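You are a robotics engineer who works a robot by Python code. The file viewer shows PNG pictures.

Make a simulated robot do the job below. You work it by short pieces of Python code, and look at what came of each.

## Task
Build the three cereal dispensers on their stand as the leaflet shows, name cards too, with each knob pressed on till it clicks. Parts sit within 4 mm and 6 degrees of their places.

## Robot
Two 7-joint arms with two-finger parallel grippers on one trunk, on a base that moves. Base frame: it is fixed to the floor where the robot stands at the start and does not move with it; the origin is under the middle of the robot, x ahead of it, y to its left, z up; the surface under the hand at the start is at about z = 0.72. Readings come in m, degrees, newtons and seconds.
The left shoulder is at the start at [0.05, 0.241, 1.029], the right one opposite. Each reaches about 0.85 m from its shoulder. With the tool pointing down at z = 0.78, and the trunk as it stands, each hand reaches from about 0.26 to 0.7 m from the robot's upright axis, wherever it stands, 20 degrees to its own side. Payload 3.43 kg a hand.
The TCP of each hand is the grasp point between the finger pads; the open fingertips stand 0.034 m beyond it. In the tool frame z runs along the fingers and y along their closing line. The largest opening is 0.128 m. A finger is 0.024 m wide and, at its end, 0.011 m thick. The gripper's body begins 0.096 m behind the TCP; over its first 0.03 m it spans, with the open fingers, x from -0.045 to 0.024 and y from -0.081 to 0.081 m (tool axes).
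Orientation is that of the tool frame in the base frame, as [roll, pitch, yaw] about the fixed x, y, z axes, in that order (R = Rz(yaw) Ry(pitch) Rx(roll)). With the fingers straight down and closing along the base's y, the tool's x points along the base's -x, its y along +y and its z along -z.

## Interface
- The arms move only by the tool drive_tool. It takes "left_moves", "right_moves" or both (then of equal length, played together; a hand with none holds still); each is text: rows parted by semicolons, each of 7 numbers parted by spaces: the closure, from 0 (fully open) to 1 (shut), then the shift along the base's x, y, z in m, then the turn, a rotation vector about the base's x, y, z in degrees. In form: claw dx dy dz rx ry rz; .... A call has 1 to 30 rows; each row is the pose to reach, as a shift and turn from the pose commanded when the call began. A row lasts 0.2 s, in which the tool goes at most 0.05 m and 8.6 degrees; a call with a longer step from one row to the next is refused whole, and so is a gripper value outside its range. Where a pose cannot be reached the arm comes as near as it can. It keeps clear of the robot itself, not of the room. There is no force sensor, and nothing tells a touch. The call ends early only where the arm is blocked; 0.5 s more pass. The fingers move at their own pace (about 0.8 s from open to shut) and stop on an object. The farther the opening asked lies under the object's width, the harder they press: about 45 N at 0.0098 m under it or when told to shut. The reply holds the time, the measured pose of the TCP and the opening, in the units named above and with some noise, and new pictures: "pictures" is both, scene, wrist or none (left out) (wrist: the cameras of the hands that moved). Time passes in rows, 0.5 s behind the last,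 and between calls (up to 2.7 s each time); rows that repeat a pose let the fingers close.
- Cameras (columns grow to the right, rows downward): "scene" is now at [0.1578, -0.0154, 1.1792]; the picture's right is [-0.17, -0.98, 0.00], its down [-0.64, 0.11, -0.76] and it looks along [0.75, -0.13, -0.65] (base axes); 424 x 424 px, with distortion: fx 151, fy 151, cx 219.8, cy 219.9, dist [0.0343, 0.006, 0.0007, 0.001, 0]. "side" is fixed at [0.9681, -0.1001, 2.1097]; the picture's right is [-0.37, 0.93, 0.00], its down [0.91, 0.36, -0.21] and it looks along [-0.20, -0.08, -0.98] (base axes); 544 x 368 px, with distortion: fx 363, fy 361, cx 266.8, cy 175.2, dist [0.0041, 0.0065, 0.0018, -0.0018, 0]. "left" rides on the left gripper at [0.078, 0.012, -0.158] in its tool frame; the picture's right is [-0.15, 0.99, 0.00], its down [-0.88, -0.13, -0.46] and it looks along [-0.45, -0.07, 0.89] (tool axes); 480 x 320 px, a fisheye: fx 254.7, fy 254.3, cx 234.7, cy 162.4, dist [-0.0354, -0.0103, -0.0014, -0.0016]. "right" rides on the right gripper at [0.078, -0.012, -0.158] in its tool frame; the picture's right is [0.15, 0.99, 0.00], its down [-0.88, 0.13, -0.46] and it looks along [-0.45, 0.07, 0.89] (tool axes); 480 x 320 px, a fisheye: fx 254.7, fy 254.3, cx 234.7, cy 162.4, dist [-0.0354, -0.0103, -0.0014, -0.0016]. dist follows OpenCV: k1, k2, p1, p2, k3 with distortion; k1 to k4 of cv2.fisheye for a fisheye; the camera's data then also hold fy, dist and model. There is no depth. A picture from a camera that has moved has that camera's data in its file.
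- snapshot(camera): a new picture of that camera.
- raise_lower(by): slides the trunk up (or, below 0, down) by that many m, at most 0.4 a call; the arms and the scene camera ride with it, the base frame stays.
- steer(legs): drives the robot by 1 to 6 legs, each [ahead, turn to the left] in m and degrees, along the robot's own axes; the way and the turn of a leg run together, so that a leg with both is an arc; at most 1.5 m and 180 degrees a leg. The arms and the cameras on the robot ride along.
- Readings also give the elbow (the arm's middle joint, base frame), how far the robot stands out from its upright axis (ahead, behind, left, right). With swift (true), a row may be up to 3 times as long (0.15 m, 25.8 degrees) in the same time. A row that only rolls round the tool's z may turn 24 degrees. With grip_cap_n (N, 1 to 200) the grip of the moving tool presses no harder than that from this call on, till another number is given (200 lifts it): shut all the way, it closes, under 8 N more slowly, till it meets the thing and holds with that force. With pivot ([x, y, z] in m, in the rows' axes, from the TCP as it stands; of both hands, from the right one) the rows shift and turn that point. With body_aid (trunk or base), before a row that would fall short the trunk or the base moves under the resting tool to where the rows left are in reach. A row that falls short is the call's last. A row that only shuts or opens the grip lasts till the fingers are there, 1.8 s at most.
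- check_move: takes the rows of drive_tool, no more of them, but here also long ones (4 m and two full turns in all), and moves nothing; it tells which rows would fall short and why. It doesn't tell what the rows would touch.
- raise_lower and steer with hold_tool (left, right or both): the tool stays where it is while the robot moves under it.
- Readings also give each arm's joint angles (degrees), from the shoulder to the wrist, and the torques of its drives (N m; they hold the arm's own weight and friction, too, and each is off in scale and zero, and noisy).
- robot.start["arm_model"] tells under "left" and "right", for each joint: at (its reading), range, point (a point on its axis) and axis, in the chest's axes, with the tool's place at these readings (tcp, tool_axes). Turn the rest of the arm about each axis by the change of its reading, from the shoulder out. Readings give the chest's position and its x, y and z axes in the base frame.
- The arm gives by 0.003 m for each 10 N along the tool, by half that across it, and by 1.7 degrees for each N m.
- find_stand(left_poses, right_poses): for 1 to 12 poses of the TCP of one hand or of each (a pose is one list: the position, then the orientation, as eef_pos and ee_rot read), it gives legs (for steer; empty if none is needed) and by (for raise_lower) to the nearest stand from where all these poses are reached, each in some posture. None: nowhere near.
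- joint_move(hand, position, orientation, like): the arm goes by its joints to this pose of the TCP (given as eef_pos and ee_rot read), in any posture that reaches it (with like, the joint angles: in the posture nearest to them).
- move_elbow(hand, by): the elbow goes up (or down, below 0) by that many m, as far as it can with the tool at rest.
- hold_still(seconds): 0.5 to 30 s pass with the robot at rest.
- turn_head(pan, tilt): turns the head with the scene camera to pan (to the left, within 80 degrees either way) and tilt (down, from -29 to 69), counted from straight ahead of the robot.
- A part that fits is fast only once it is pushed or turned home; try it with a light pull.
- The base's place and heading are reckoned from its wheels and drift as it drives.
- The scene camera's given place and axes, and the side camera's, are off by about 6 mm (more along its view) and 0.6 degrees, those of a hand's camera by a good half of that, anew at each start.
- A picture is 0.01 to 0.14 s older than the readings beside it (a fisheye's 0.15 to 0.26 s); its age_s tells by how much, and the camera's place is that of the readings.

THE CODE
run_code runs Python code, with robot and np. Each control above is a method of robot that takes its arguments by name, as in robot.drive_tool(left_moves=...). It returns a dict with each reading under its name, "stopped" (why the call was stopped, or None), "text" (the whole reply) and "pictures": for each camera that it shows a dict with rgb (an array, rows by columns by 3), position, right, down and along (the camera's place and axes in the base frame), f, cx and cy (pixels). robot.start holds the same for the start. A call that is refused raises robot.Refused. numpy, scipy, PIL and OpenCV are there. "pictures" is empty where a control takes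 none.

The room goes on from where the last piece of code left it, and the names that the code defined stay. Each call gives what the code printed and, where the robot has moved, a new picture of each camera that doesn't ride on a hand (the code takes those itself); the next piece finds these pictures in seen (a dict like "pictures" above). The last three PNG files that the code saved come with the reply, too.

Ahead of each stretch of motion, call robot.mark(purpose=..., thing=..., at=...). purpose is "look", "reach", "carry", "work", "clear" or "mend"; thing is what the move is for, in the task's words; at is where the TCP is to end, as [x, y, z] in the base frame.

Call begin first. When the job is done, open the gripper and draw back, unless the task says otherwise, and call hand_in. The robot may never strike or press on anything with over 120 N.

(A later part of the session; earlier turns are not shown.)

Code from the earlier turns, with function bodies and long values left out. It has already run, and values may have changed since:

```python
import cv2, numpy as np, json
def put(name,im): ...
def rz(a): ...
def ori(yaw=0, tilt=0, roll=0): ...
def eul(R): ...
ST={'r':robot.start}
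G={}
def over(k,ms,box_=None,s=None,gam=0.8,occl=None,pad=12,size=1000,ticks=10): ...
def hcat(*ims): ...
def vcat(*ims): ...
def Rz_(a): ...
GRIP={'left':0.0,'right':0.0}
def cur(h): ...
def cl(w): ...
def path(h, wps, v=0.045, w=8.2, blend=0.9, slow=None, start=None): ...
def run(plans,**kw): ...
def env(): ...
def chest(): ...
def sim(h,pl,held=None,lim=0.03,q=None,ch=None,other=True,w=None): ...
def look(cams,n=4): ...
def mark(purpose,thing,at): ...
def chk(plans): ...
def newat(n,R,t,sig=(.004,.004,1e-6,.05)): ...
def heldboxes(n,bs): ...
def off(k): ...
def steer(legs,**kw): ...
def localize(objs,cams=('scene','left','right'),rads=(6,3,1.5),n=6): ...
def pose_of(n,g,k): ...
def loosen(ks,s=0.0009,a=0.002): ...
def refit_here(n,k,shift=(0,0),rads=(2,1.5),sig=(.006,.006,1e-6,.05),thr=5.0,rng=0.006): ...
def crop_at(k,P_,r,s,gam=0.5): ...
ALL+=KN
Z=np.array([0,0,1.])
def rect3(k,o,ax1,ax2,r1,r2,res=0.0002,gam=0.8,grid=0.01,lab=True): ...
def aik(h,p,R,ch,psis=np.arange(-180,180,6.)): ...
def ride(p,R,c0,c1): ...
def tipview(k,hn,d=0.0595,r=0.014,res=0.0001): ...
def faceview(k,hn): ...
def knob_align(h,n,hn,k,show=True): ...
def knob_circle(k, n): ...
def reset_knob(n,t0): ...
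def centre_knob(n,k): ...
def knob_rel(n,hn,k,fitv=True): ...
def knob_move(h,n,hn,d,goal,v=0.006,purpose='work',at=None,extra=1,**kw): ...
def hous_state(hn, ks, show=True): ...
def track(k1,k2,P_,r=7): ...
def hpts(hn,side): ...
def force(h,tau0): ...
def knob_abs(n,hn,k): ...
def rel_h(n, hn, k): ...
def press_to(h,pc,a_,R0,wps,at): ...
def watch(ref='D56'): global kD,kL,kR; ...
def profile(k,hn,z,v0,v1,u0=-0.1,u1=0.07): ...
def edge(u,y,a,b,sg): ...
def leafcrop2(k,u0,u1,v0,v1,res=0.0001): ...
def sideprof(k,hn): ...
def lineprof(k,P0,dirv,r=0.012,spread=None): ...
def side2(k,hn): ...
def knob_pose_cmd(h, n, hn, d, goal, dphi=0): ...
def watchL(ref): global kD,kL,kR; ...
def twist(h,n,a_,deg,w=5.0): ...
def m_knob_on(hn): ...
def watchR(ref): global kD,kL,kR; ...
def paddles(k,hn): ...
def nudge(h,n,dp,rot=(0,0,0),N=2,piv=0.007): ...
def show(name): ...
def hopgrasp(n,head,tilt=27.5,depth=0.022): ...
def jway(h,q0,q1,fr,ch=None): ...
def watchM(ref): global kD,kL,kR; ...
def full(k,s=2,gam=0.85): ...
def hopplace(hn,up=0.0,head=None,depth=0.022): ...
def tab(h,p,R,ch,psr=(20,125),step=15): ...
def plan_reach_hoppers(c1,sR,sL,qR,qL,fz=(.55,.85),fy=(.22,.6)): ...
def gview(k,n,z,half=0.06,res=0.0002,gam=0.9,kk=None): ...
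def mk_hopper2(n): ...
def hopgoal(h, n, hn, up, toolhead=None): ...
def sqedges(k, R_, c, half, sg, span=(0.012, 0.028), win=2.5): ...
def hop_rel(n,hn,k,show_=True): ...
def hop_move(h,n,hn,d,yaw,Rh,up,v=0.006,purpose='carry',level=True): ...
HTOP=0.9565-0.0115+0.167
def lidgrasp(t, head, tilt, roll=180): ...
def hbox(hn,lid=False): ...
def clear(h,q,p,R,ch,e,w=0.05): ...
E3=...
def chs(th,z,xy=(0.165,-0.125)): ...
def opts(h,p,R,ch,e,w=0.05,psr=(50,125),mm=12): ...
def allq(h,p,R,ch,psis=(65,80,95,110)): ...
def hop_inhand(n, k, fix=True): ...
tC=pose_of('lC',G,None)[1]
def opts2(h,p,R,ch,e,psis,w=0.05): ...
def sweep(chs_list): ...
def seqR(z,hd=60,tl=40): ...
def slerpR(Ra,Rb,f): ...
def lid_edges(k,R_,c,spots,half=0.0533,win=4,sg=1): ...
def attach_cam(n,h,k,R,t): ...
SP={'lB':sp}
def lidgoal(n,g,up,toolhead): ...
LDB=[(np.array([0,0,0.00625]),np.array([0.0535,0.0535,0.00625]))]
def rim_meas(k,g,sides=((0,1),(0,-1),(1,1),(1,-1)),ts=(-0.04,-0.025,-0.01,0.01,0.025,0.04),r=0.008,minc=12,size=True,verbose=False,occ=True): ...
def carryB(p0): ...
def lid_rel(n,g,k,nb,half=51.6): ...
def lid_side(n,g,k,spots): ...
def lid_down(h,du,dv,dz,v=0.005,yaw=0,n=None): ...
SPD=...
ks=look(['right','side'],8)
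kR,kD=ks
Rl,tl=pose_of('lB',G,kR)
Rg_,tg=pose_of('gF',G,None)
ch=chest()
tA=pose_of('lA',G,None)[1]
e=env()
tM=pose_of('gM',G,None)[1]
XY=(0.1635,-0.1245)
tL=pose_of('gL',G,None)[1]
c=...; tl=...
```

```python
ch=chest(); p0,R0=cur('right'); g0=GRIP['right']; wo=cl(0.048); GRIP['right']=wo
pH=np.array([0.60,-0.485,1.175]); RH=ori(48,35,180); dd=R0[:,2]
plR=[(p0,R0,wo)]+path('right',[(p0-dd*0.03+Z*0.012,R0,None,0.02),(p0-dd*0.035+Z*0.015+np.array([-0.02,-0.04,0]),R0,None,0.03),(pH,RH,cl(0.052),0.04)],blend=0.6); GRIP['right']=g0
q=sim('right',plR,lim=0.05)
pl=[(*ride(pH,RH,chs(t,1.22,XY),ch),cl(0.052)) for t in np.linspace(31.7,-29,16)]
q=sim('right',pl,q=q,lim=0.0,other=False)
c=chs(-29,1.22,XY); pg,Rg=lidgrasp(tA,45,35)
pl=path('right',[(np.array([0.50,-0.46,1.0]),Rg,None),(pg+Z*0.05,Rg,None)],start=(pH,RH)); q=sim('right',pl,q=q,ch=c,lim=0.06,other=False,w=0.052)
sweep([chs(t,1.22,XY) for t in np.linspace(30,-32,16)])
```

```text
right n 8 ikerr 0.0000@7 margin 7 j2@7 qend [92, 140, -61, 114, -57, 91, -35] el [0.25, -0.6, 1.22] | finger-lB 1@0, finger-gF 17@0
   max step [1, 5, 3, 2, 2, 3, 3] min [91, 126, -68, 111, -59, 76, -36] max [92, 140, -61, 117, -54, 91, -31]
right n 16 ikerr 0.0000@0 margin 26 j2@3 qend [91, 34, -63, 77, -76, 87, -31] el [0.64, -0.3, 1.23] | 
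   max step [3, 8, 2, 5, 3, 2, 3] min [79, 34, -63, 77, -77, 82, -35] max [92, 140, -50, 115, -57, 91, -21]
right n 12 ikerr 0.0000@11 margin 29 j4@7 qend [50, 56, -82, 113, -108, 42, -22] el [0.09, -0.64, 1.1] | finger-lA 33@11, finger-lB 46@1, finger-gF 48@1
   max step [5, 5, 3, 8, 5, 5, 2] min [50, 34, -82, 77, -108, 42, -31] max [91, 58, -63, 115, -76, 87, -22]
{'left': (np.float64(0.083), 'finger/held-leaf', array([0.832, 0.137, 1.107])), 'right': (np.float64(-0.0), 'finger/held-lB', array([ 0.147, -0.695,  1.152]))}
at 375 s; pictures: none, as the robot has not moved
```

```python
GRIP['right']=wo; pH=np.array([0.645,-0.505,1.18])
plR=[(p0,R0,wo)]+path('right',[(p0-dd*0.03+Z*0.012,R0,None,0.02),(p0-dd*0.035+Z*0.018+np.array([-0.005,-0.045,0]),R0,None,0.03),(pH,RH,cl(0.052),0.04)],blend=0.6); GRIP['right']=g0; plR.append(plR[-1])
q=sim('right',plR,lim=0.05)
pl=[(*ride(pH,RH,chs(t,1.22,XY),ch),cl(0.052)) for t in np.linspace(31.7,-29,16)]
q=sim('right',pl,q=q,lim=0.0,other=False)
if chk({'right':plR}):
    mark('clear','lid',pH); r=run({'right':plR})
    ks=look(['right','side'],8); kR,kD=ks; loosen([kR])
    put('a.png',full(kR,2.5,0.7)); put('b.png',hcat(over(kR,['lB','gM'],s=3,occl=ALL),over(kD,['lB','gM'],s=6,occl=ALL)))
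```

```text
right n 9 ikerr 0.0000@8 margin 14 j2@8 qend [88, 133, -61, 104, -58, 89, -38] el [0.29, -0.61, 1.24] | finger-lB 1@0, finger-gF 17@0
   max step [1, 2, 3, 4, 2, 3, 4] min [88, 126, -68, 104, -59, 76, -38] max [92, 133, -60, 117, -55, 89, -31]
right n 16 ikerr 0.0000@7 margin 23 j6@10 qend [93, 25, -63, 58, -79, 90, -40] el [0.64, -0.25, 1.25] | 
   max step [3, 9, 3, 7, 4, 2, 3] min [75, 25, -63, 58, -80, 84, -40] max [93, 133, -46, 105, -58, 92, -26]
check: every row is in reach
right rows 9 at [ 0.6459 -0.5055  1.182 ] err mm [ 0.9 -0.5  2. ] deg [ 0.  -0.3  0.2] w 0.0526 q [90, 132, -60, 104, -59, 91, -37] el [0.29, -0.61, 1.23] t 377.8
["right joints allow a turn about the tool's z of: [230.0, -140.0]"]
['R123', 'D123']
at 378 s; pictures: scene, side, a.png, b.png
```

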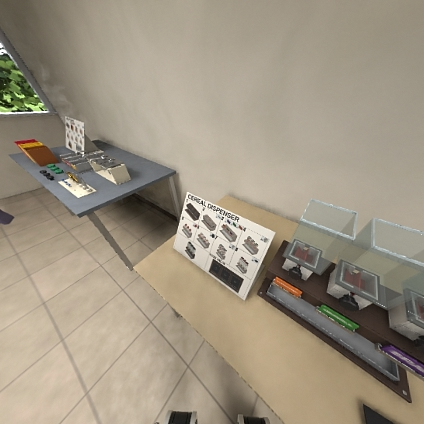

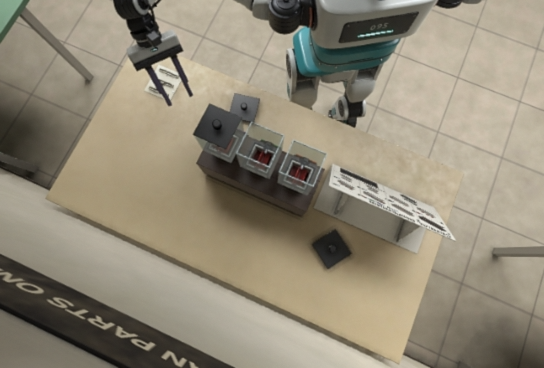

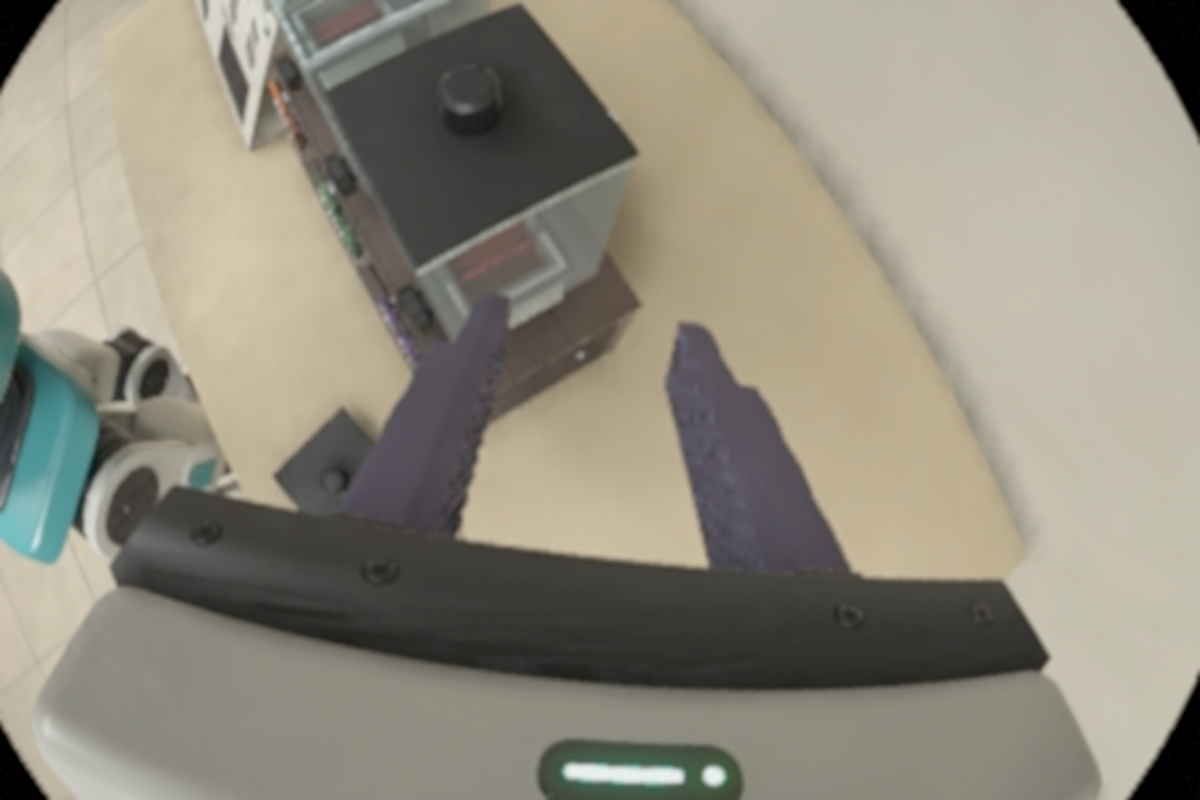

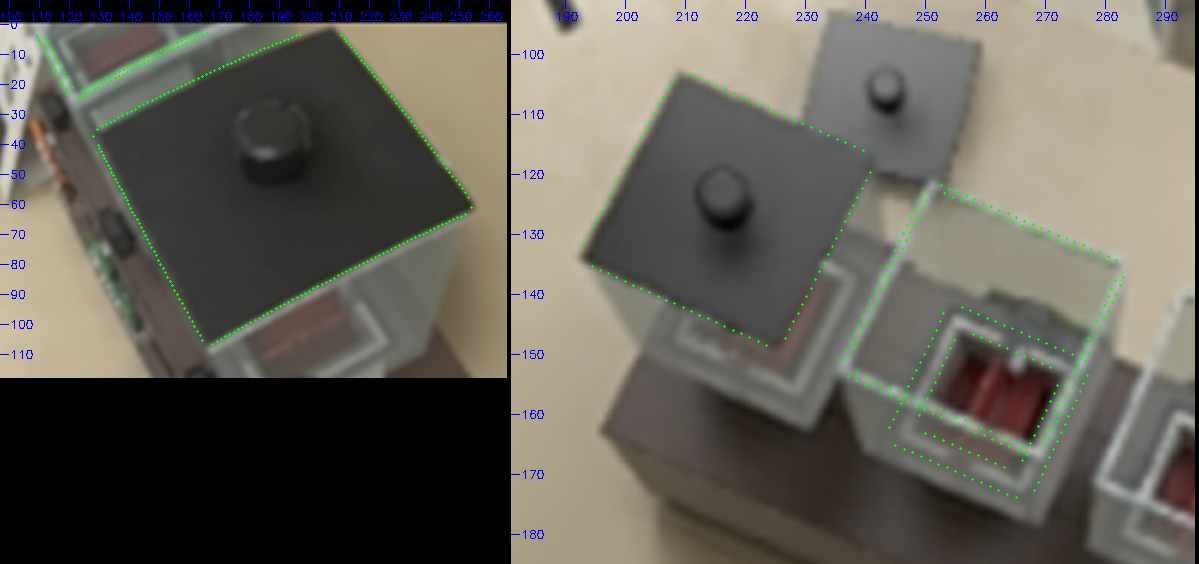

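```python
Rg_,tg=pose_of('gF',G,None); o=np.r_[tg[:2],HTOP]-Rg_[:,1]*0.053
put('a.png',vcat(rect3(kR,o,Rg_[:,0],Z,(-.065,.065),(-.035,.025),0.00013,gam=0.6),crop_at(kR,o,60,8,0.6)))
```

```text
at 378 s; pictures: a.png
```

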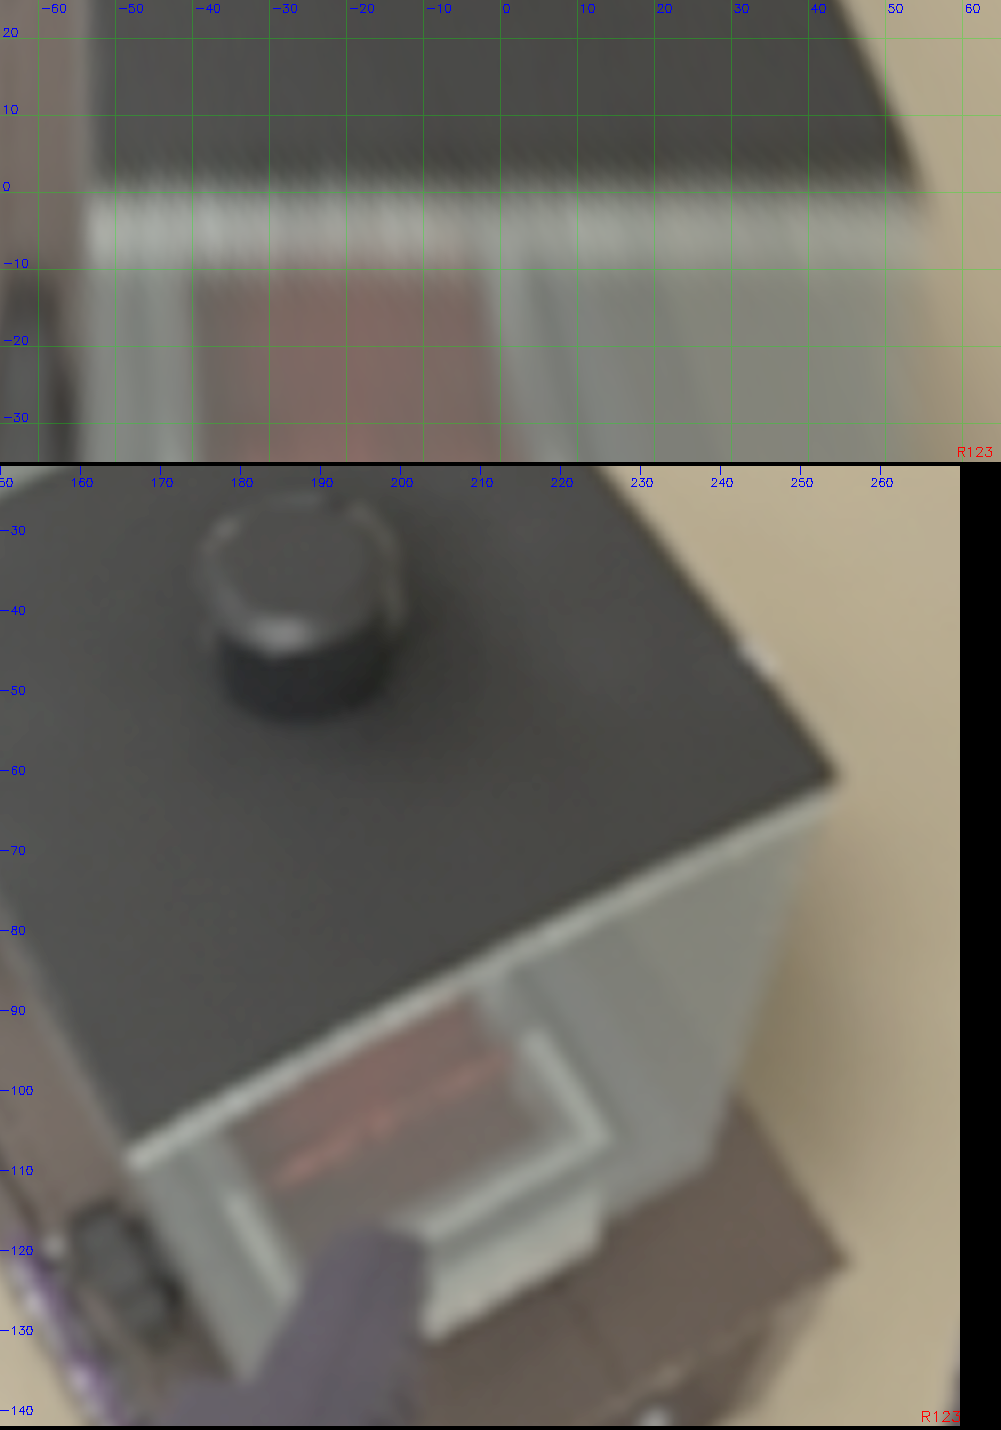

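```python
mark('reach','lid',[0.84,0.15,1.107])
steer([[0,-60.7]],hold_tool='right')
```

```text
left [0.8221, 0.1702, 1.107] [-179.8, -11.7, -15.9] w 0.0525 q [99.7, 83.1, -79.6, 83.5, -94.1, 98.6, 12.8] el [0.5197, 0.3044, 1.2348]
right [0.6463, -0.505, 1.1815] [179.8, -34.9, 47.9] w 0.0526 q [91.6, 24.7, -59.3, 59.7, -81.7, 91.2, -39.2] el [0.2834, -0.5964, 1.2399]
base [0.1632, -0.1247, -29.0] chest [0.1616, -0.1228, 1.2221] t 387.0 head [2.0, 41.9]
at 387 s; pictures: scene, side
```

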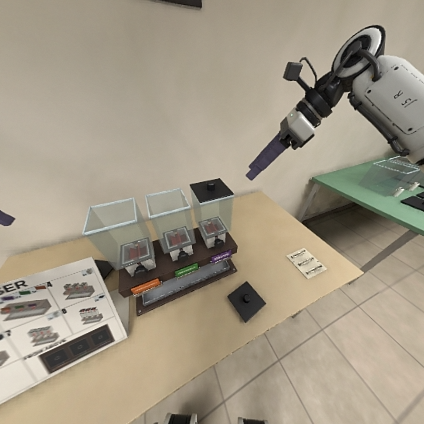

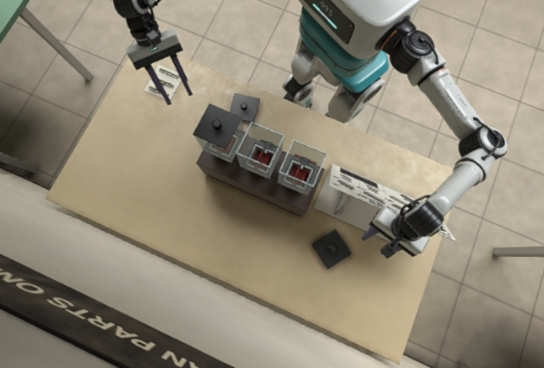

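```python
ks=localize(['stand','tray','hA','hB','hC','lA','lB','lC'],cams=('scene','left','right'),n=8)
kS,kL,kR=ks
put('a.png',over(kS,['stand','lA','lB','gM','gL'],s=5,occl=ALL)); put('b.png',full(kL,2.5,0.8)); put('c.png',crop_at(kS,pose_of('gM',G,None)[1]+Z*0.12,45,10,0.8))
print(chest()[0],eul(chest()[1]),cur('left')[0],off(kL)[0],off(kR)[0])
```

```text
['S124', 'L124', 'R124']
e10 [-0.0038 -0.0049 -0.0031] sd [0.0004 0.0004 0.0011]
S124/stand:77,0.15 S124/tray:35,0.25 S124/hA:18,0.22 S124/hB:16,0.21 S124/hC:20,0.30 S124/lA:32,0.11 S124/lB:32,0.32 S124/lC:11,0.13 L124/stand:1,0.37 L124/tray:18,0.42 L124/hA:30,0.20 L124/hB:3,0.28 L124/hC:50,0.24 L124/lA:21,0.29 L124/lC:60,0.47 R124/stand:28,0.32 R124/tray:6,0.16 R124/hB:16,1.15 R124/hC:10,0.45 R124/lA:15,0.08 R124/lB:93,0.30
[ 0.1582 -0.1264  1.2221] [0.0, -0.01, -29.23] [0.8196 0.1646 1.107 ] [-0.0013 -0.0015 -0.0006] [ 0.0003  0.0003 -0.0002]
at 387 s; pictures: a.png, b.png, c.png
```

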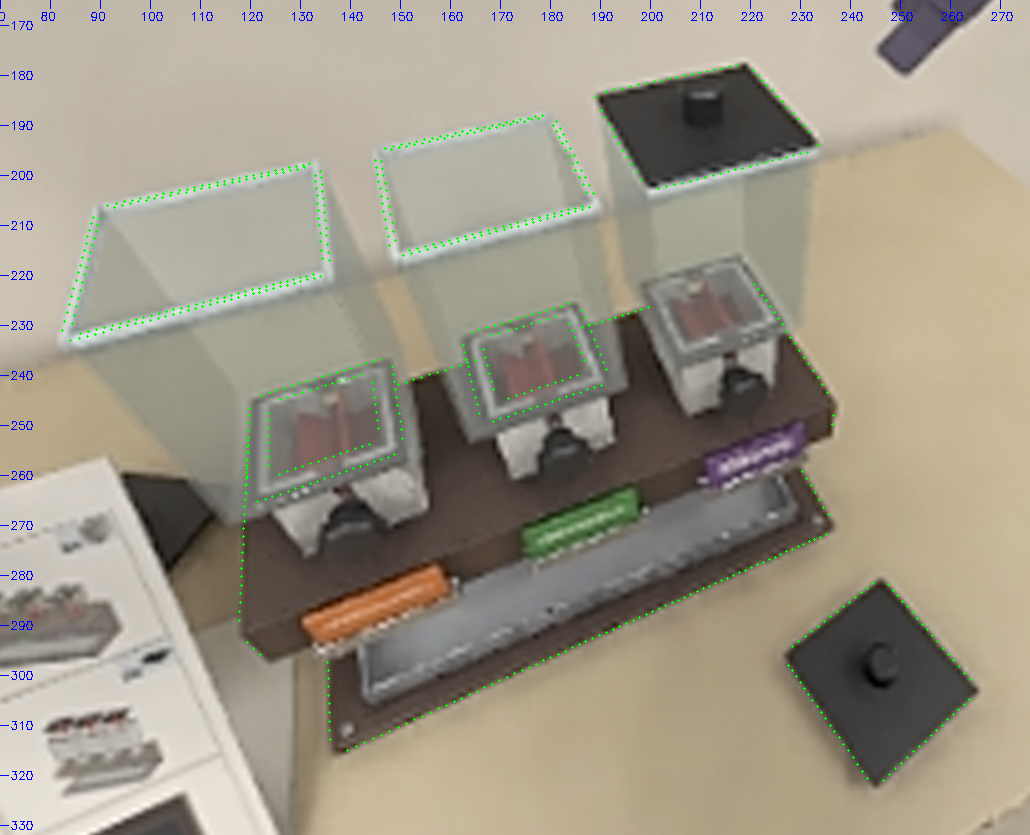

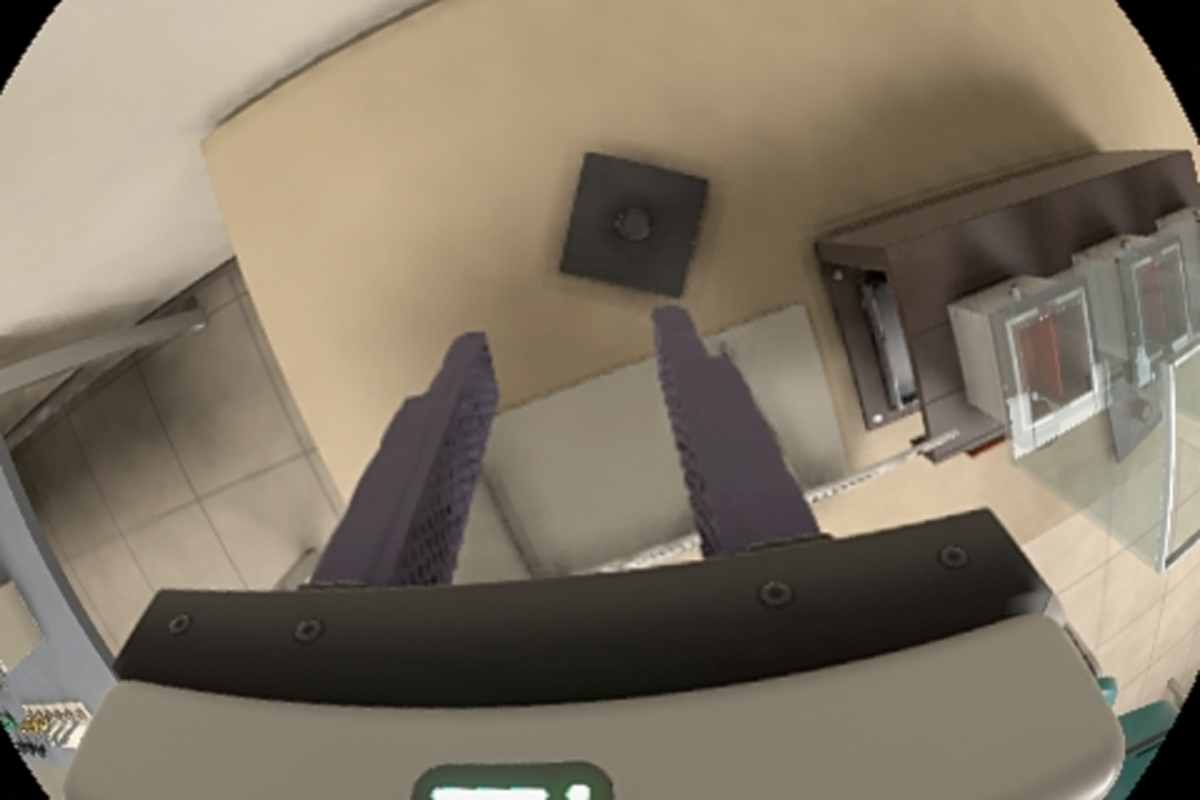

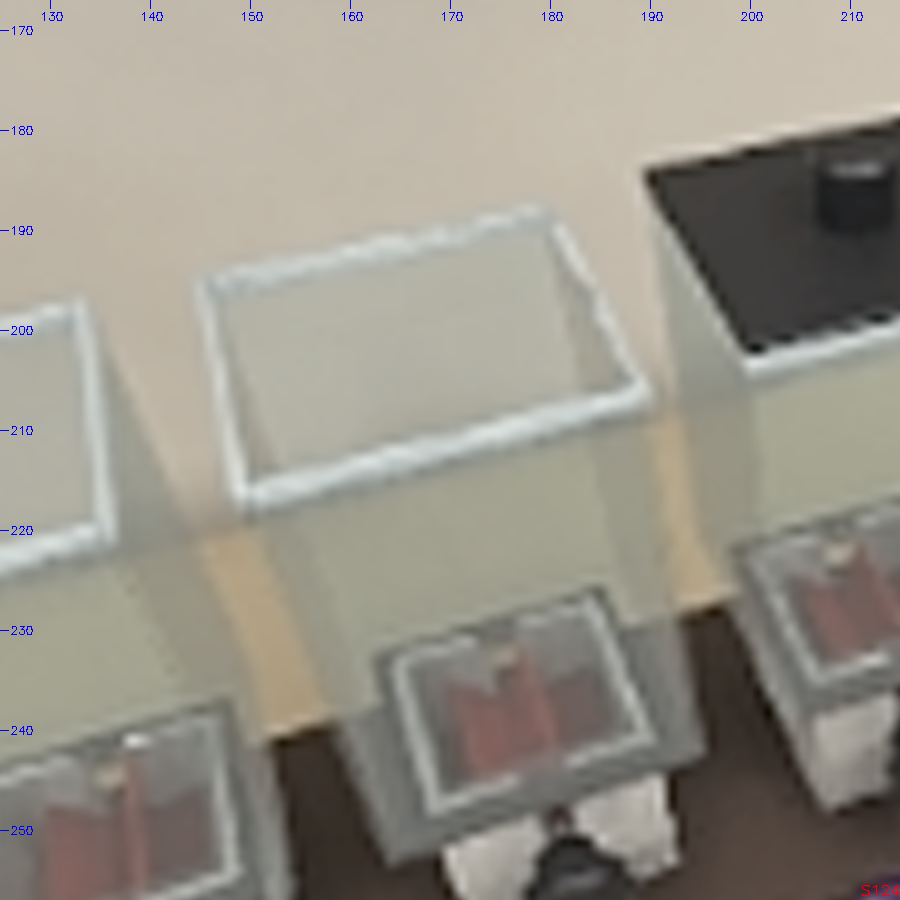

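```python
pn=refit_here('lC',kL,rads=(2,1.2),rng=0.004); tC=pose_of('lC',G,None)[1]; tA=pose_of('lA',G,None)[1]
pgL,RgL=lidgrasp(tC,-20,-3); pgL=pgL+off(kL)[0]*[1,1,0]; pgR,RgR=lidgrasp(tA,45,35)
print(pgL,pgR)
plL=path('left',[(np.array([pgL[0],pgL[1]+0.01,0.98]),RgL,None,0.04),(pgL+Z*0.05,RgL,None,0.04),(pgL,RgL,None,0.02)])
q=sim('left',plL,lim=0.08,w=0.052)
ch=chest(); qL=np.array(ST['r']['left_joint angles'])
for psi in(90,100,110,120,130):
    Q,EL,PS=aik('left',*cur('left'),ch,np.array([psi],float)); i=np.argmin(np.abs(Q-qL).sum(1)); print(psi,Q[i].round(),EL[i].round(3)); sim('left',plL,lim=0.08,w=0.052,q=Q[i])
plR=path('right',[(np.array([0.55,-0.49,1.06]),RgR,None),(pgR+Z*0.05,RgR,None,0.04)]); q=sim('right',plR,lim=0.08,w=0.052)
```

```text
coarse [0.0008 0.0008]
at65_lC [ 0.8583  0.114   0.     -0.6297] sd [0.0003 0.0003 0.     0.0079]
L124/lC:59,0.28
[0.8582 0.1121 0.7708] [ 0.4482 -0.4185  0.7723]
left n 13 ikerr 0.0000@0 margin 22 j6@3 qend [64, 49, -89, 36, -85, 69, -5] el [0.6, 0.16, 1.13] | finger-lC 3@12, finger-table 15@12, arm-leaf 32@12
   max step [4, 6, 2, 7, 1, 5, 3] min [64, 49, -91, 36, -94, 69, -5] max [100, 83, -80, 84, -85, 99, 13]
90 [ 156.   79. -147.   83.  -83.   89.   12.] [0.505 0.301 1.282]
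left n 13 ikerr 0.0000@0 margin 20 j3@3 qend [70, 49, -106, 36, -72, 65, -6] el [0.61, 0.15, 1.14] | finger-lC 3@12, finger-table 15@12, arm-leaf 39@12
   max step [11, 6, 9, 7, 4, 4, 3] min [70, 49, -147, 36, -84, 65, -6] max [156, 79, -106, 83, -71, 90, 12]
100 [-13. 107.  15.  83. -76.  82.  11.] [0.499 0.297 1.313]
left n 13 ikerr 0.1277@12 margin 0 j1@6 qend [-66, 142, -6, 64, -11, 35, -18] el [0.61, 0.12, 1.3] | finger-lC 3@12, finger-table 15@12
   max step [12, 12, 26, 7, 30, 12, 12] min [-66, 107, -7, 57, -76, 33, -18] max [-13, 142, 25, 83, -11, 82, 11]
110 [-10. 114.   5.  83. -68.  76.   9.] [0.493 0.287 1.344]
left n 13 ikerr 0.1319@12 margin 0 j1@6 qend [-66, 142, -6, 64, -12, 35, -18] el [0.61, 0.12, 1.3] | finger-lC 3@12, finger-table 15@12, arm-leaf 77@11
   max step [13, 11, 23, 9, 27, 12, 11] min [-66, 114, -7, 57, -68, 31, -18] max [-10, 142, 22, 83, -12, 76, 9]
120 [ -9. 120.  -3.  83. -60.  70.   6.] [0.49  0.271 1.373]
left n 13 ikerr 0.1151@12 margin 0 j1@6 qend [-66, 136, 2, 66, -29, 36, -7] el [0.61, 0.14, 1.29] | finger-lC 3@12, finger-table 15@12
   max step [13, 10, 20, 7, 25, 11, 10] min [-66, 120, -3, 57, -60, 36, -16] max [-9, 140, 19, 83, -20, 70, 6]
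130 [-11. 127. -10.  83. -51.  64.   2.] [0.488 0.252 1.399]
left n 13 ikerr 0.1151@12 margin 0 j1@6 qend [-66, 136, 2, 66, -29, 36, -7] el [0.61, 0.14, 1.29] | finger-lC 3@12, finger-table 15@12
   max step [13, 9, 17, 7, 21, 10, 9] min [-66, 126, -10, 57, -51, 36, -16] max [-11, 140, 16, 83, -20, 67, 2]
right n 13 ikerr 0.0000@12 margin 31 j4@10 qend [46, 55, -78, 113, -110, 44, -22] el [0.09, -0.64, 1.09] | finger-lA 33@12, finger-lB 41@1, finger-gF 43@1, finger-table 67@12, finger-stand 72@8, finger-cP 77@8
   max step [5, 6, 2, 11, 5, 5, 4] min [46, 25, -78, 60, -110, 44, -39] max [92, 55, -59, 113, -81, 91, -22]
at 387 s; pictures: none, as the robot has not moved
```

```python
plL=path('left',[(np.array([pgL[0],pgL[1]+0.01,0.98]),RgL,None,0.035),(pgL+Z*0.05,RgL,None,0.035)])
plR=path('right',[(np.array([0.55,-0.495,1.06]),RgR,None),(pgR+Z*0.05,RgR,None,0.04)]); plR.append(plR[-1]); plL.append(plL[-1])
if chk({'right':plR,'left':plL}):
    mark('reach','lid',plR[-1][0]); r=run({'right':plR,'left':plL})
    ks=look(['left','right','scene'],8); kL,kR,kS=ks
    print(clear('left',np.array(r['left_joint angles']),*cur('left'),chest(),{k:v for k,v in env().items() if k!='table'}))
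    RC,tC=pose_of('lC',G,None); RA,tA=pose_of('lA',G,None)
    put('a.png',hcat(rect3(kL,tC+Z*0.0125,RC[:,0],RC[:,1],(-.07,.07),(-.07,.07),0.00025,gam=0.6),rect3(kR,tA+Z*0.0125,RA[:,0],RA[:,1],(-.07,.07),(-.07,.07),0.00025,gam=0.6)))
    put('b.png',full(kS,2.5))
```

```text
check: every row is in reach
right rows 14 at [ 0.4473 -0.4176  0.8208] err mm [-0.9  0.9 -1.5] deg [-0.1 -0.1  0.3] w 0.0526 q [40, 54, -71, 113, -111, 47, -24] el [0.09, -0.63, 1.07] t 390.1
left rows 14 at [0.859  0.1105 0.8196] err mm [ 0.8 -1.6 -1.2] deg [-0.  -0.1  0.1] w 0.0525 q [68, 56, -87, 47, -89, 74, 0] el [0.6, 0.19, 1.15] t 390.1
["left joints allow a turn about the tool's z of: [170.0, -170.0]", "right joints allow a turn about the tool's z of: [230.0, -150.0]"]
['L125', 'R125', 'S125']
(np.float64(0.06465021695211773), 'arm-leaf')
at 390 s; pictures: scene, side, a.png, b.png
```

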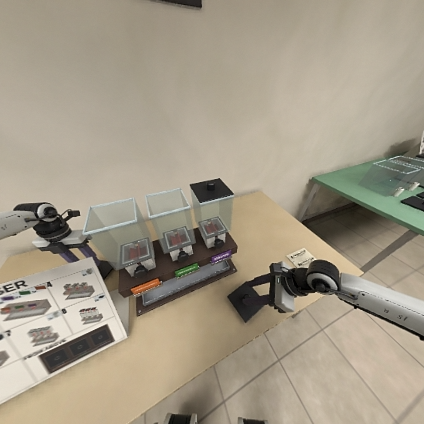

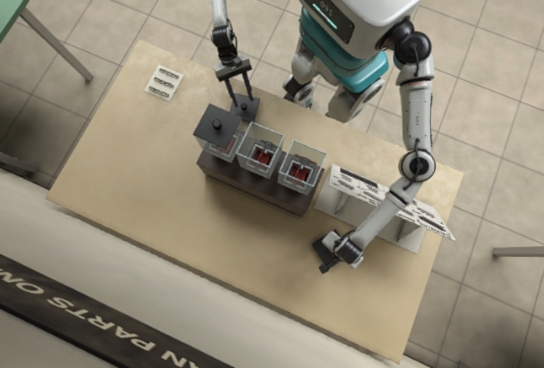

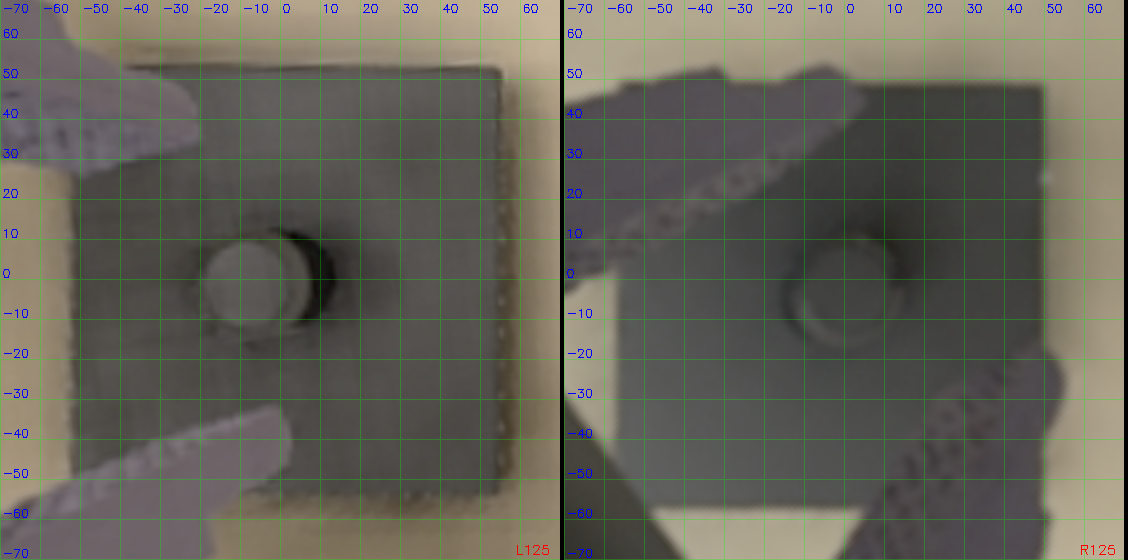

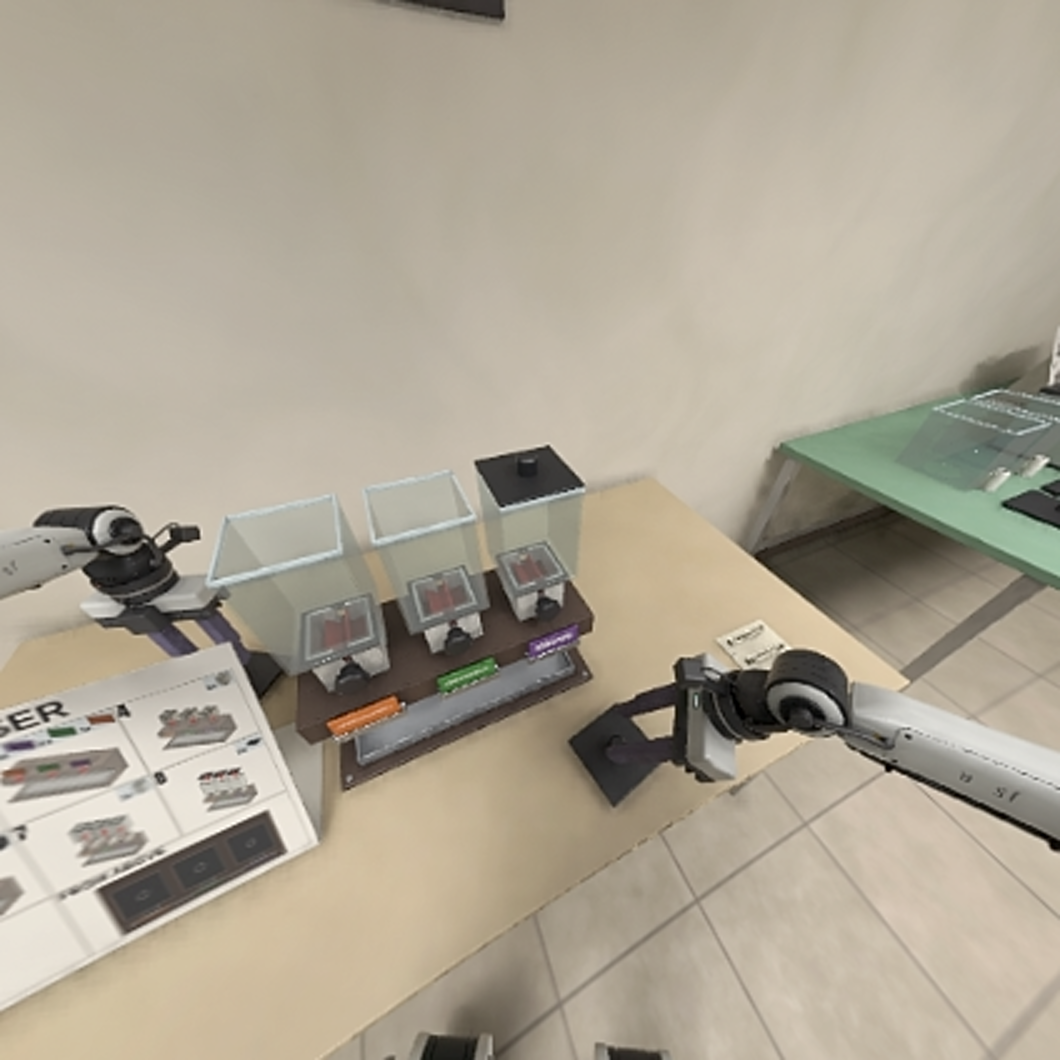

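```python
spC=[(0,1,0.04),(0,1,0.0),(0,1,-0.04),(0,-1,0.015),(0,-1,-0.03),(1,1,0.04),(1,1,-0.02),(1,-1,0.045),(1,-1,0.0)]
spA=[(0,1,0.04),(0,1,0.0),(0,-1,-0.01),(0,-1,-0.035),(1,1,0.04),(1,1,0.015),(1,-1,-0.035),(1,-1,0.0)]
tA1=tA+RA@[-0.0035,-0.004,0]
xC,res=lid_edges(kL,RC,tC+Z*0.0125,spC); print(xC.round(2),res); xA,res=lid_edges(kR,RA,tA1+Z*0.0125,spA); print(xA.round(2),res)
tC2=tC+RC@np.r_[xC[:2]/1000,0]; tA2=tA1+RA@np.r_[xA[:2]/1000,0]; RC2=RC@Rz_(xC[2]); RA2=RA@Rz_(xA[2])
newat('lC',RC2,tC2,sig=(.002,.002,1e-6,.02)); newat('lA',RA2,tA2,sig=(.002,.002,1e-6,.02)); print(off(kL)[0],off(kR)[0])
pgL,RgL=lidgrasp(tC2,-20,-3); pgL=pgL+off(kL)[0]*[1,1,0]+Z*0.0015; pgR,RgR=lidgrasp(tA2,45,35); pgR=pgR+off(kR)[0]*[1,1,0]
pls={'left':path('left',[(pgL,RgL,None,0.018)],blend=0.6),'right':path('right',[(pgR,RgR,None,0.018)],blend=0.6)}
for h in pls: sim(h,pls[h],lim=0.05,w=0.052)
n_=max(len(x) for x in pls.values())
for h in pls: pls[h]=pls[h]+[pls[h][-1]]*(n_-len(pls[h]))+[(pls[h][-1][0],pls[h][-1][1],1.0)]
if chk(pls):
    mark('reach','lid',pgR); r=run(pls,grip_cap_n=35)
    ks=look(['left','right'],8); kL,kR=ks
    put('a.png',hcat(rect3(kL,tC2+Z*0.0125,RC2[:,0],RC2[:,1],(-.07,.07),(-.07,.07),0.00025,gam=0.6),rect3(kR,tA2+Z*0.0125,RA2[:,0],RA2[:,1],(-.07,.07),(-.07,.07),0.00025,gam=0.6)))
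```

```text
[ 2.01 -1.15  0.01  1.4 ] [-0.8  0.5  0.1 -0.3  0.1 -0.5  0.7 -0.1  0.4]
[-0.07 -0.2  -0.    0.3 ] [-0.   0.1 -0.   0.1  0.1 -0.1 -0.  -0. ]
[-0.0017 -0.0015 -0.0003] [0.0014 0.001  0.0009]
left n 5 ikerr 0.0000@4 margin 34 j4@4 qend [63, 49, -86, 36, -87, 70, -5] el [0.6, 0.16, 1.13] | finger-lC 4@4, finger-table 17@4, arm-leaf 31@4
   max step [2, 2, 0, 3, 1, 1, 2] min [63, 49, -87, 36, -89, 70, -5] max [68, 56, -86, 47, -87, 74, 0]
right n 5 ikerr 0.0000@4 margin 38 j4@3 qend [37, 51, -73, 105, -111, 42, -29] el [0.09, -0.63, 1.06] | finger-lA 4@4, finger-table 17@4
   max step [1, 1, 1, 2, 0, 2, 2] min [37, 51, -73, 105, -111, 42, -29] max [40, 54, -71, 113, -111, 47, -24]
check: every row is in reach
left rows 6 at [0.8587 0.1099 0.7735] err mm [ 0.  -0.1  1.2] deg [-0.1 -0.1  0.1] w 0.0246 q [64, 50, -86, 37, -87, 70, -5] el [0.6, 0.16, 1.13] t 393.3
right rows 6 at [ 0.4463 -0.4224  0.7707] err mm [-0.4 -0.2 -1.6] deg [-0.  -0.2 -0.1] w 0.0244 q [38, 51, -74, 105, -111, 41, -29] el [0.09, -0.62, 1.06] t 393.3
["left joints allow a turn about the tool's z of: [160.0, -170.0]", "right joints allow a turn about the tool's z of: [240.0, -150.0]"]
['L126', 'R126']
at 393 s; pictures: scene, side, a.png
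```

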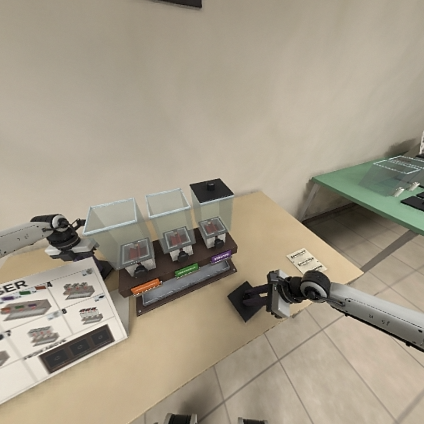

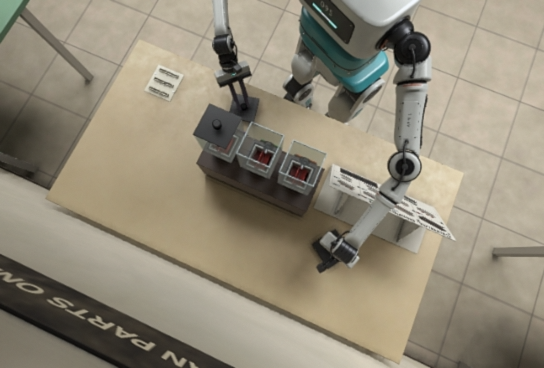

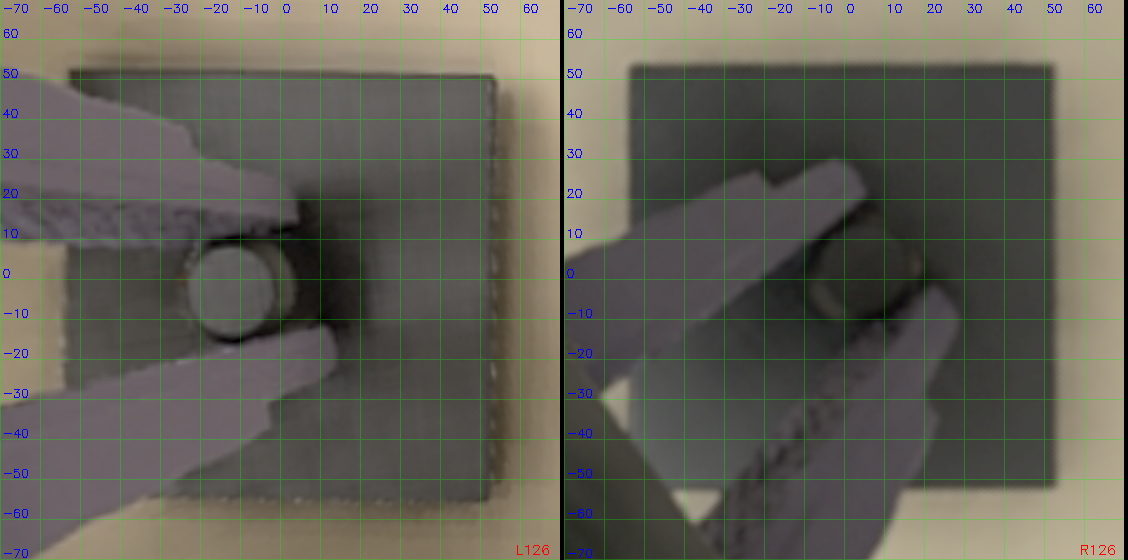

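```python
SP['lA']=[(0,1,0.045),(0,1,0.0),(0,1,-0.045),(0,-1,0.045),(0,-1,0.022),(0,-1,-0.032),(1,1,0.045),(1,1,0.0),(1,1,-0.045),(1,-1,0.045),(1,-1,0.022),(1,-1,-0.037)]
x,res=lid_edges(kR,RA2,tA2+Z*0.0125,SP['lA']); print(x.round(2),np.degrees(x[2]).round(2),res)
attach_cam('lA','right',kR,RA2@Rz_(x[2]),tA2+RA2@np.r_[x[:2]/1000,0])
attach_cam('lC','left',kL,RC2@rz(-0.8),tC2+RC2@np.array([-0.0003,-0.0015,0]))
ppR,RpR,_=lidgoal('lA','gM',0.009,34); ppL,RpL,_=lidgoal('lC','gL',0.009,-76); print(ppR,eul(RpR),ppL,eul(RpL))
p0,R0=cur('right')
plR=path('right',[(p0+Z*0.03,R0,None,0.02),(np.array([0.49,-0.38,1.03]),R0,None),(np.array([0.545,-0.31,1.185]),RpR,None),(ppR+[-0.035,-0.015,0.018],RpR,None,0.035),(ppR,RpR,None,0.02)]); plR.append(plR[-1])
sim('right',plR,held=heldboxes('lA',LDB),w=0.025,lim=0.07)
p0,R0=cur('left'); pW=np.array([0.735,0.075,ppL[2]+0.005])
plL=path('left',[(p0+Z*0.03,R0,None,0.02),(np.array([0.835,0.11,1.0]),slerpR(R0,RpL,0.3),None,0.035),(np.array([0.79,0.10,1.11]),slerpR(R0,RpL,0.7),None,0.035),(pW,RpL,None,0.035)])
q=sim('left',plL,held=heldboxes('lC',LDB),w=0.025,lim=0.07)
sim('left',path('left',[(ppL+[0.01,0.04,0.012],RpL,None),(ppL,RpL,None)],start=(pW,RpL)),q=q,held=heldboxes('lC',LDB),w=0.025,lim=0.07)
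chk({'right':plR,'left':plL})
```

```text
[-0.58  0.63  0.    0.17] 0.21 [-0.   0.1  0.1 -0.  -0.   0.3 -0.2 -0.  -0.  -0.1 -0.2  0. ]
lA in hand [-0.0148 -0.0001  0.0502] axis in tool [ 0.5747  0.0011 -0.8184] knob mid in tool [ 0.0007 -0.0001  0.0281]
lC in hand [ 0.0018 -0.      0.0529] axis in tool [-0.0481  0.0018 -0.9988] knob mid in tool [0.0005 0.     0.026 ]
[ 0.6715 -0.2461  1.1706] [179.92, -35.08, 33.82] [ 0.6906 -0.1034  1.174 ] [179.9, 2.76, -75.35]
right n 20 ikerr 0.0000@0 margin 22 j4@6 qend [98, 5, -74, 79, -93, 74, 13] el [0.35, -0.52, 1.27] | held-table 6@0, held-gM 9@18, held-lB 16@12, held-gF 19@11, finger-table 21@0, held-gL 29@18, finger-gM 36@16, finger-lB 41@13, finger-gF 46@13, held-cP 55@5, held-stand 57@4, held-kB 62@6, finger-gL 66@18
   max step [6, 5, 2, 7, 4, 5, 7] min [38, 4, -74, 79, -111, 41, -29] max [98, 54, -61, 122, -93, 83, 21]
left n 16 ikerr 0.0000@12 margin 0 j6@15 qend [129, 70, -105, 90, -78, 115, -26] el [0.54, 0.26, 1.3] | held-table 2@0, finger-table 21@0, arm-leaf 35@0, held-leaf 35@0
   max step [13, 4, 12, 6, 5, 5, 4] min [64, 50, -105, 37, -92, 70, -26] max [129, 71, -83, 90, -78, 115, -1]
left n 7 ikerr 0.0000@0 margin 6 j6@3 qend [125, 48, -105, 92, -67, 104, -3] el [0.59, 0.16, 1.34] | held-gL 9@6, held-gM 29@6, finger-gL 35@4, finger-gM 69@6
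   max step [1, 5, 0, 1, 3, 3, 6] min [125, 48, -105, 90, -78, 104, -26] max [129, 70, -104, 93, -67, 115, -3]
check: every row is in reach
at 393 s; pictures: scene, side
```

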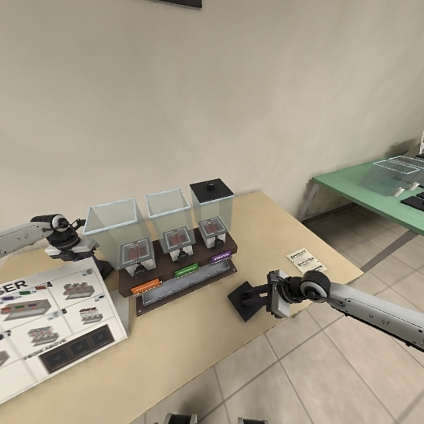

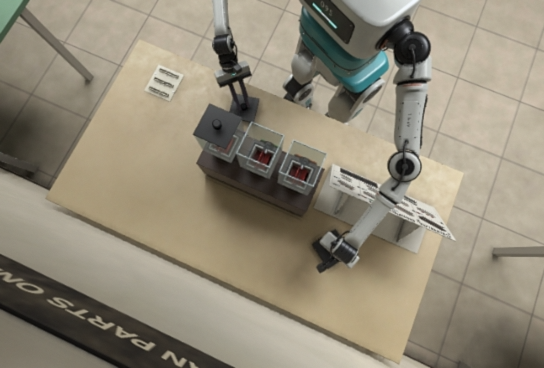

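```python
p0,R0=cur('right')
plR=path('right',[(p0+Z*0.03,R0,None,0.02),(np.array([0.48,-0.37,1.03]),R0,None),(np.array([0.535,-0.275,1.185]),RpR,None),(ppR+[-0.035,-0.003,0.02],RpR,None,0.035),(ppR,RpR,None,0.02)]); plR.append(plR[-1])
sim('right',plR,held=heldboxes('lA',LDB),w=0.025,lim=0.05)
p0,R0=cur('left'); pW=np.array([0.745,0.06,1.13]); RW=ori(-55,12,180)
plL=path('left',[(p0+Z*0.03,R0,None,0.02),(np.array([0.84,0.11,0.99]),ori(-28,3,180),None,0.035),(np.array([0.80,0.09,1.085]),ori(-42,9,180),None,0.035),(pW,RW,None,0.03)])
q=sim('left',plL,held=heldboxes('lC',LDB),w=0.025,lim=0.07)
sim('left',path('left',[(np.array([0.715,0.01,1.185]),ori(-68,9,180),None),(ppL+[0.005,0.035,0.014],ori(-75,2,180),None),(ppL,RpL,None)],start=(pW,RW)),q=q,held=heldboxes('lC',LDB),w=0.025,lim=0.07)
chk({'right':plR,'left':plL})
```

```text
right n 20 ikerr 0.0000@5 margin 19 j4@7 qend [98, 5, -74, 79, -93, 74, 13] el [0.35, -0.52, 1.27] | held-table 6@0, held-gM 9@18, held-lB 18@12, finger-table 21@0, held-gF 23@12, held-gL 29@18, finger-gM 36@18
   max step [6, 6, 2, 8, 3, 5, 8] min [38, 4, -74, 79, -111, 41, -29] max [98, 54, -62, 125, -93, 84, 26]
left n 16 ikerr 0.0000@15 margin 13 j6@15 qend [99, 82, -75, 100, -83, 102, -5] el [0.52, 0.29, 1.24] | held-table 2@0, finger-table 21@0, held-gL 33@15, arm-leaf 35@0, held-leaf 35@0
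   max step [3, 4, 2, 7, 2, 3, 2] min [64, 50, -86, 37, -92, 70, -5] max [99, 82, -75, 100, -83, 102, 4]
left n 8 ikerr 0.0000@3 margin 2 j6@4 qend [114, 49, -89, 92, -73, 111, 0] el [0.6, 0.15, 1.31] | held-gL 9@7, held-gM 29@7, finger-gL 36@5, finger-gM 69@7
   max step [3, 7, 4, 2, 2, 4, 2] min [99, 49, -89, 92, -83, 102, -6] max [114, 82, -74, 100, -73, 113, 0]
check: every row is in reach
at 393 s; pictures: scene, side
```

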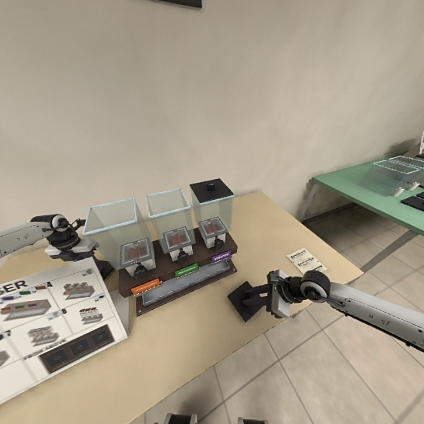

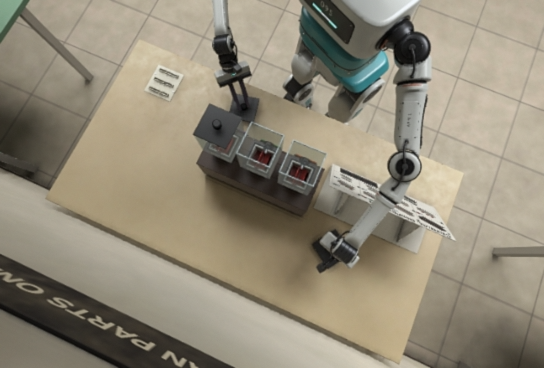

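```python
p0,R0=cur('right')
plR=path('right',[(p0+Z*0.03,R0,None,0.02),(np.array([0.475,-0.365,1.03]),R0,None),(np.array([0.52,-0.27,1.188]),RpR,None),(ppR+[-0.035,-0.003,0.02],RpR,None,0.035),(ppR,RpR,None,0.02)]); plR.append(plR[-1])
sim('right',plR,held=heldboxes('lA',LDB),w=0.025,lim=0.05)
if chk({'right':plR,'left':plL}):
    mark('carry','lid',ppR); r=run({'right':plR,'left':plL})
    ks=look(['left','right','scene','side'],8); kL,kR,kS,kD=ks; loosen([kL,kR])
    Rl,tl=pose_of('lA',G,kR); Rc_,tc_=pose_of('lC',G,kL)
    put('a.png',full(kR,2.5,0.7)); put('b.png',hcat(crop_at(kS,tl,45,6,0.8),crop_at(kD,tl,45,6,0.8)))
    put('c.png',hcat(rect3(kL,tc_+Rc_[:,2]*0.0125,Rc_[:,0],Rc_[:,1],(-.07,.07),(-.07,.07),0.00025,gam=0.6),rect3(kR,tl+Rl[:,2]*0.0125,Rl[:,0],Rl[:,1],(-.07,.07),(-.07,.07),0.00025,gam=0.6)))
```

```text
right n 20 ikerr 0.0000@5 margin 17 j4@7 qend [98, 5, -74, 79, -93, 74, 13] el [0.35, -0.52, 1.27] | held-table 6@0, held-gM 9@18, finger-table 21@0, held-lB 24@13, held-gL 29@18, held-gF 29@18, finger-gM 36@18
   max step [7, 6, 2, 8, 4, 5, 8] min [38, 4, -74, 79, -111, 41, -29] max [98, 54, -61, 127, -93, 84, 29]
check: every row is in reach
right rows 20 at [ 0.6717 -0.2464  1.1706] err mm [ 0.2 -0.2  0. ] deg [0.1 0.1 0. ] w 0.0244 q [91, 3, -66, 80, -101, 80, 12] el [0.36, -0.5, 1.24] t 398.1
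left rows 20 at [0.7454 0.0602 1.1298] err mm [ 0.4  0.2 -0.2] deg [0.1 0.3 0.2] w 0.0246 q [96, 82, -71, 100, -83, 102, -5] el [0.52, 0.3, 1.24] t 398.1
["left joints allow a turn about the tool's z of: [160.0, -170.0]", "right joints allow a turn about the tool's z of: [170.0, -180.0]"]
['L127', 'R127', 'S127', 'D127']
at 398 s; pictures: scene, side, a.png, b.png, c.png
```

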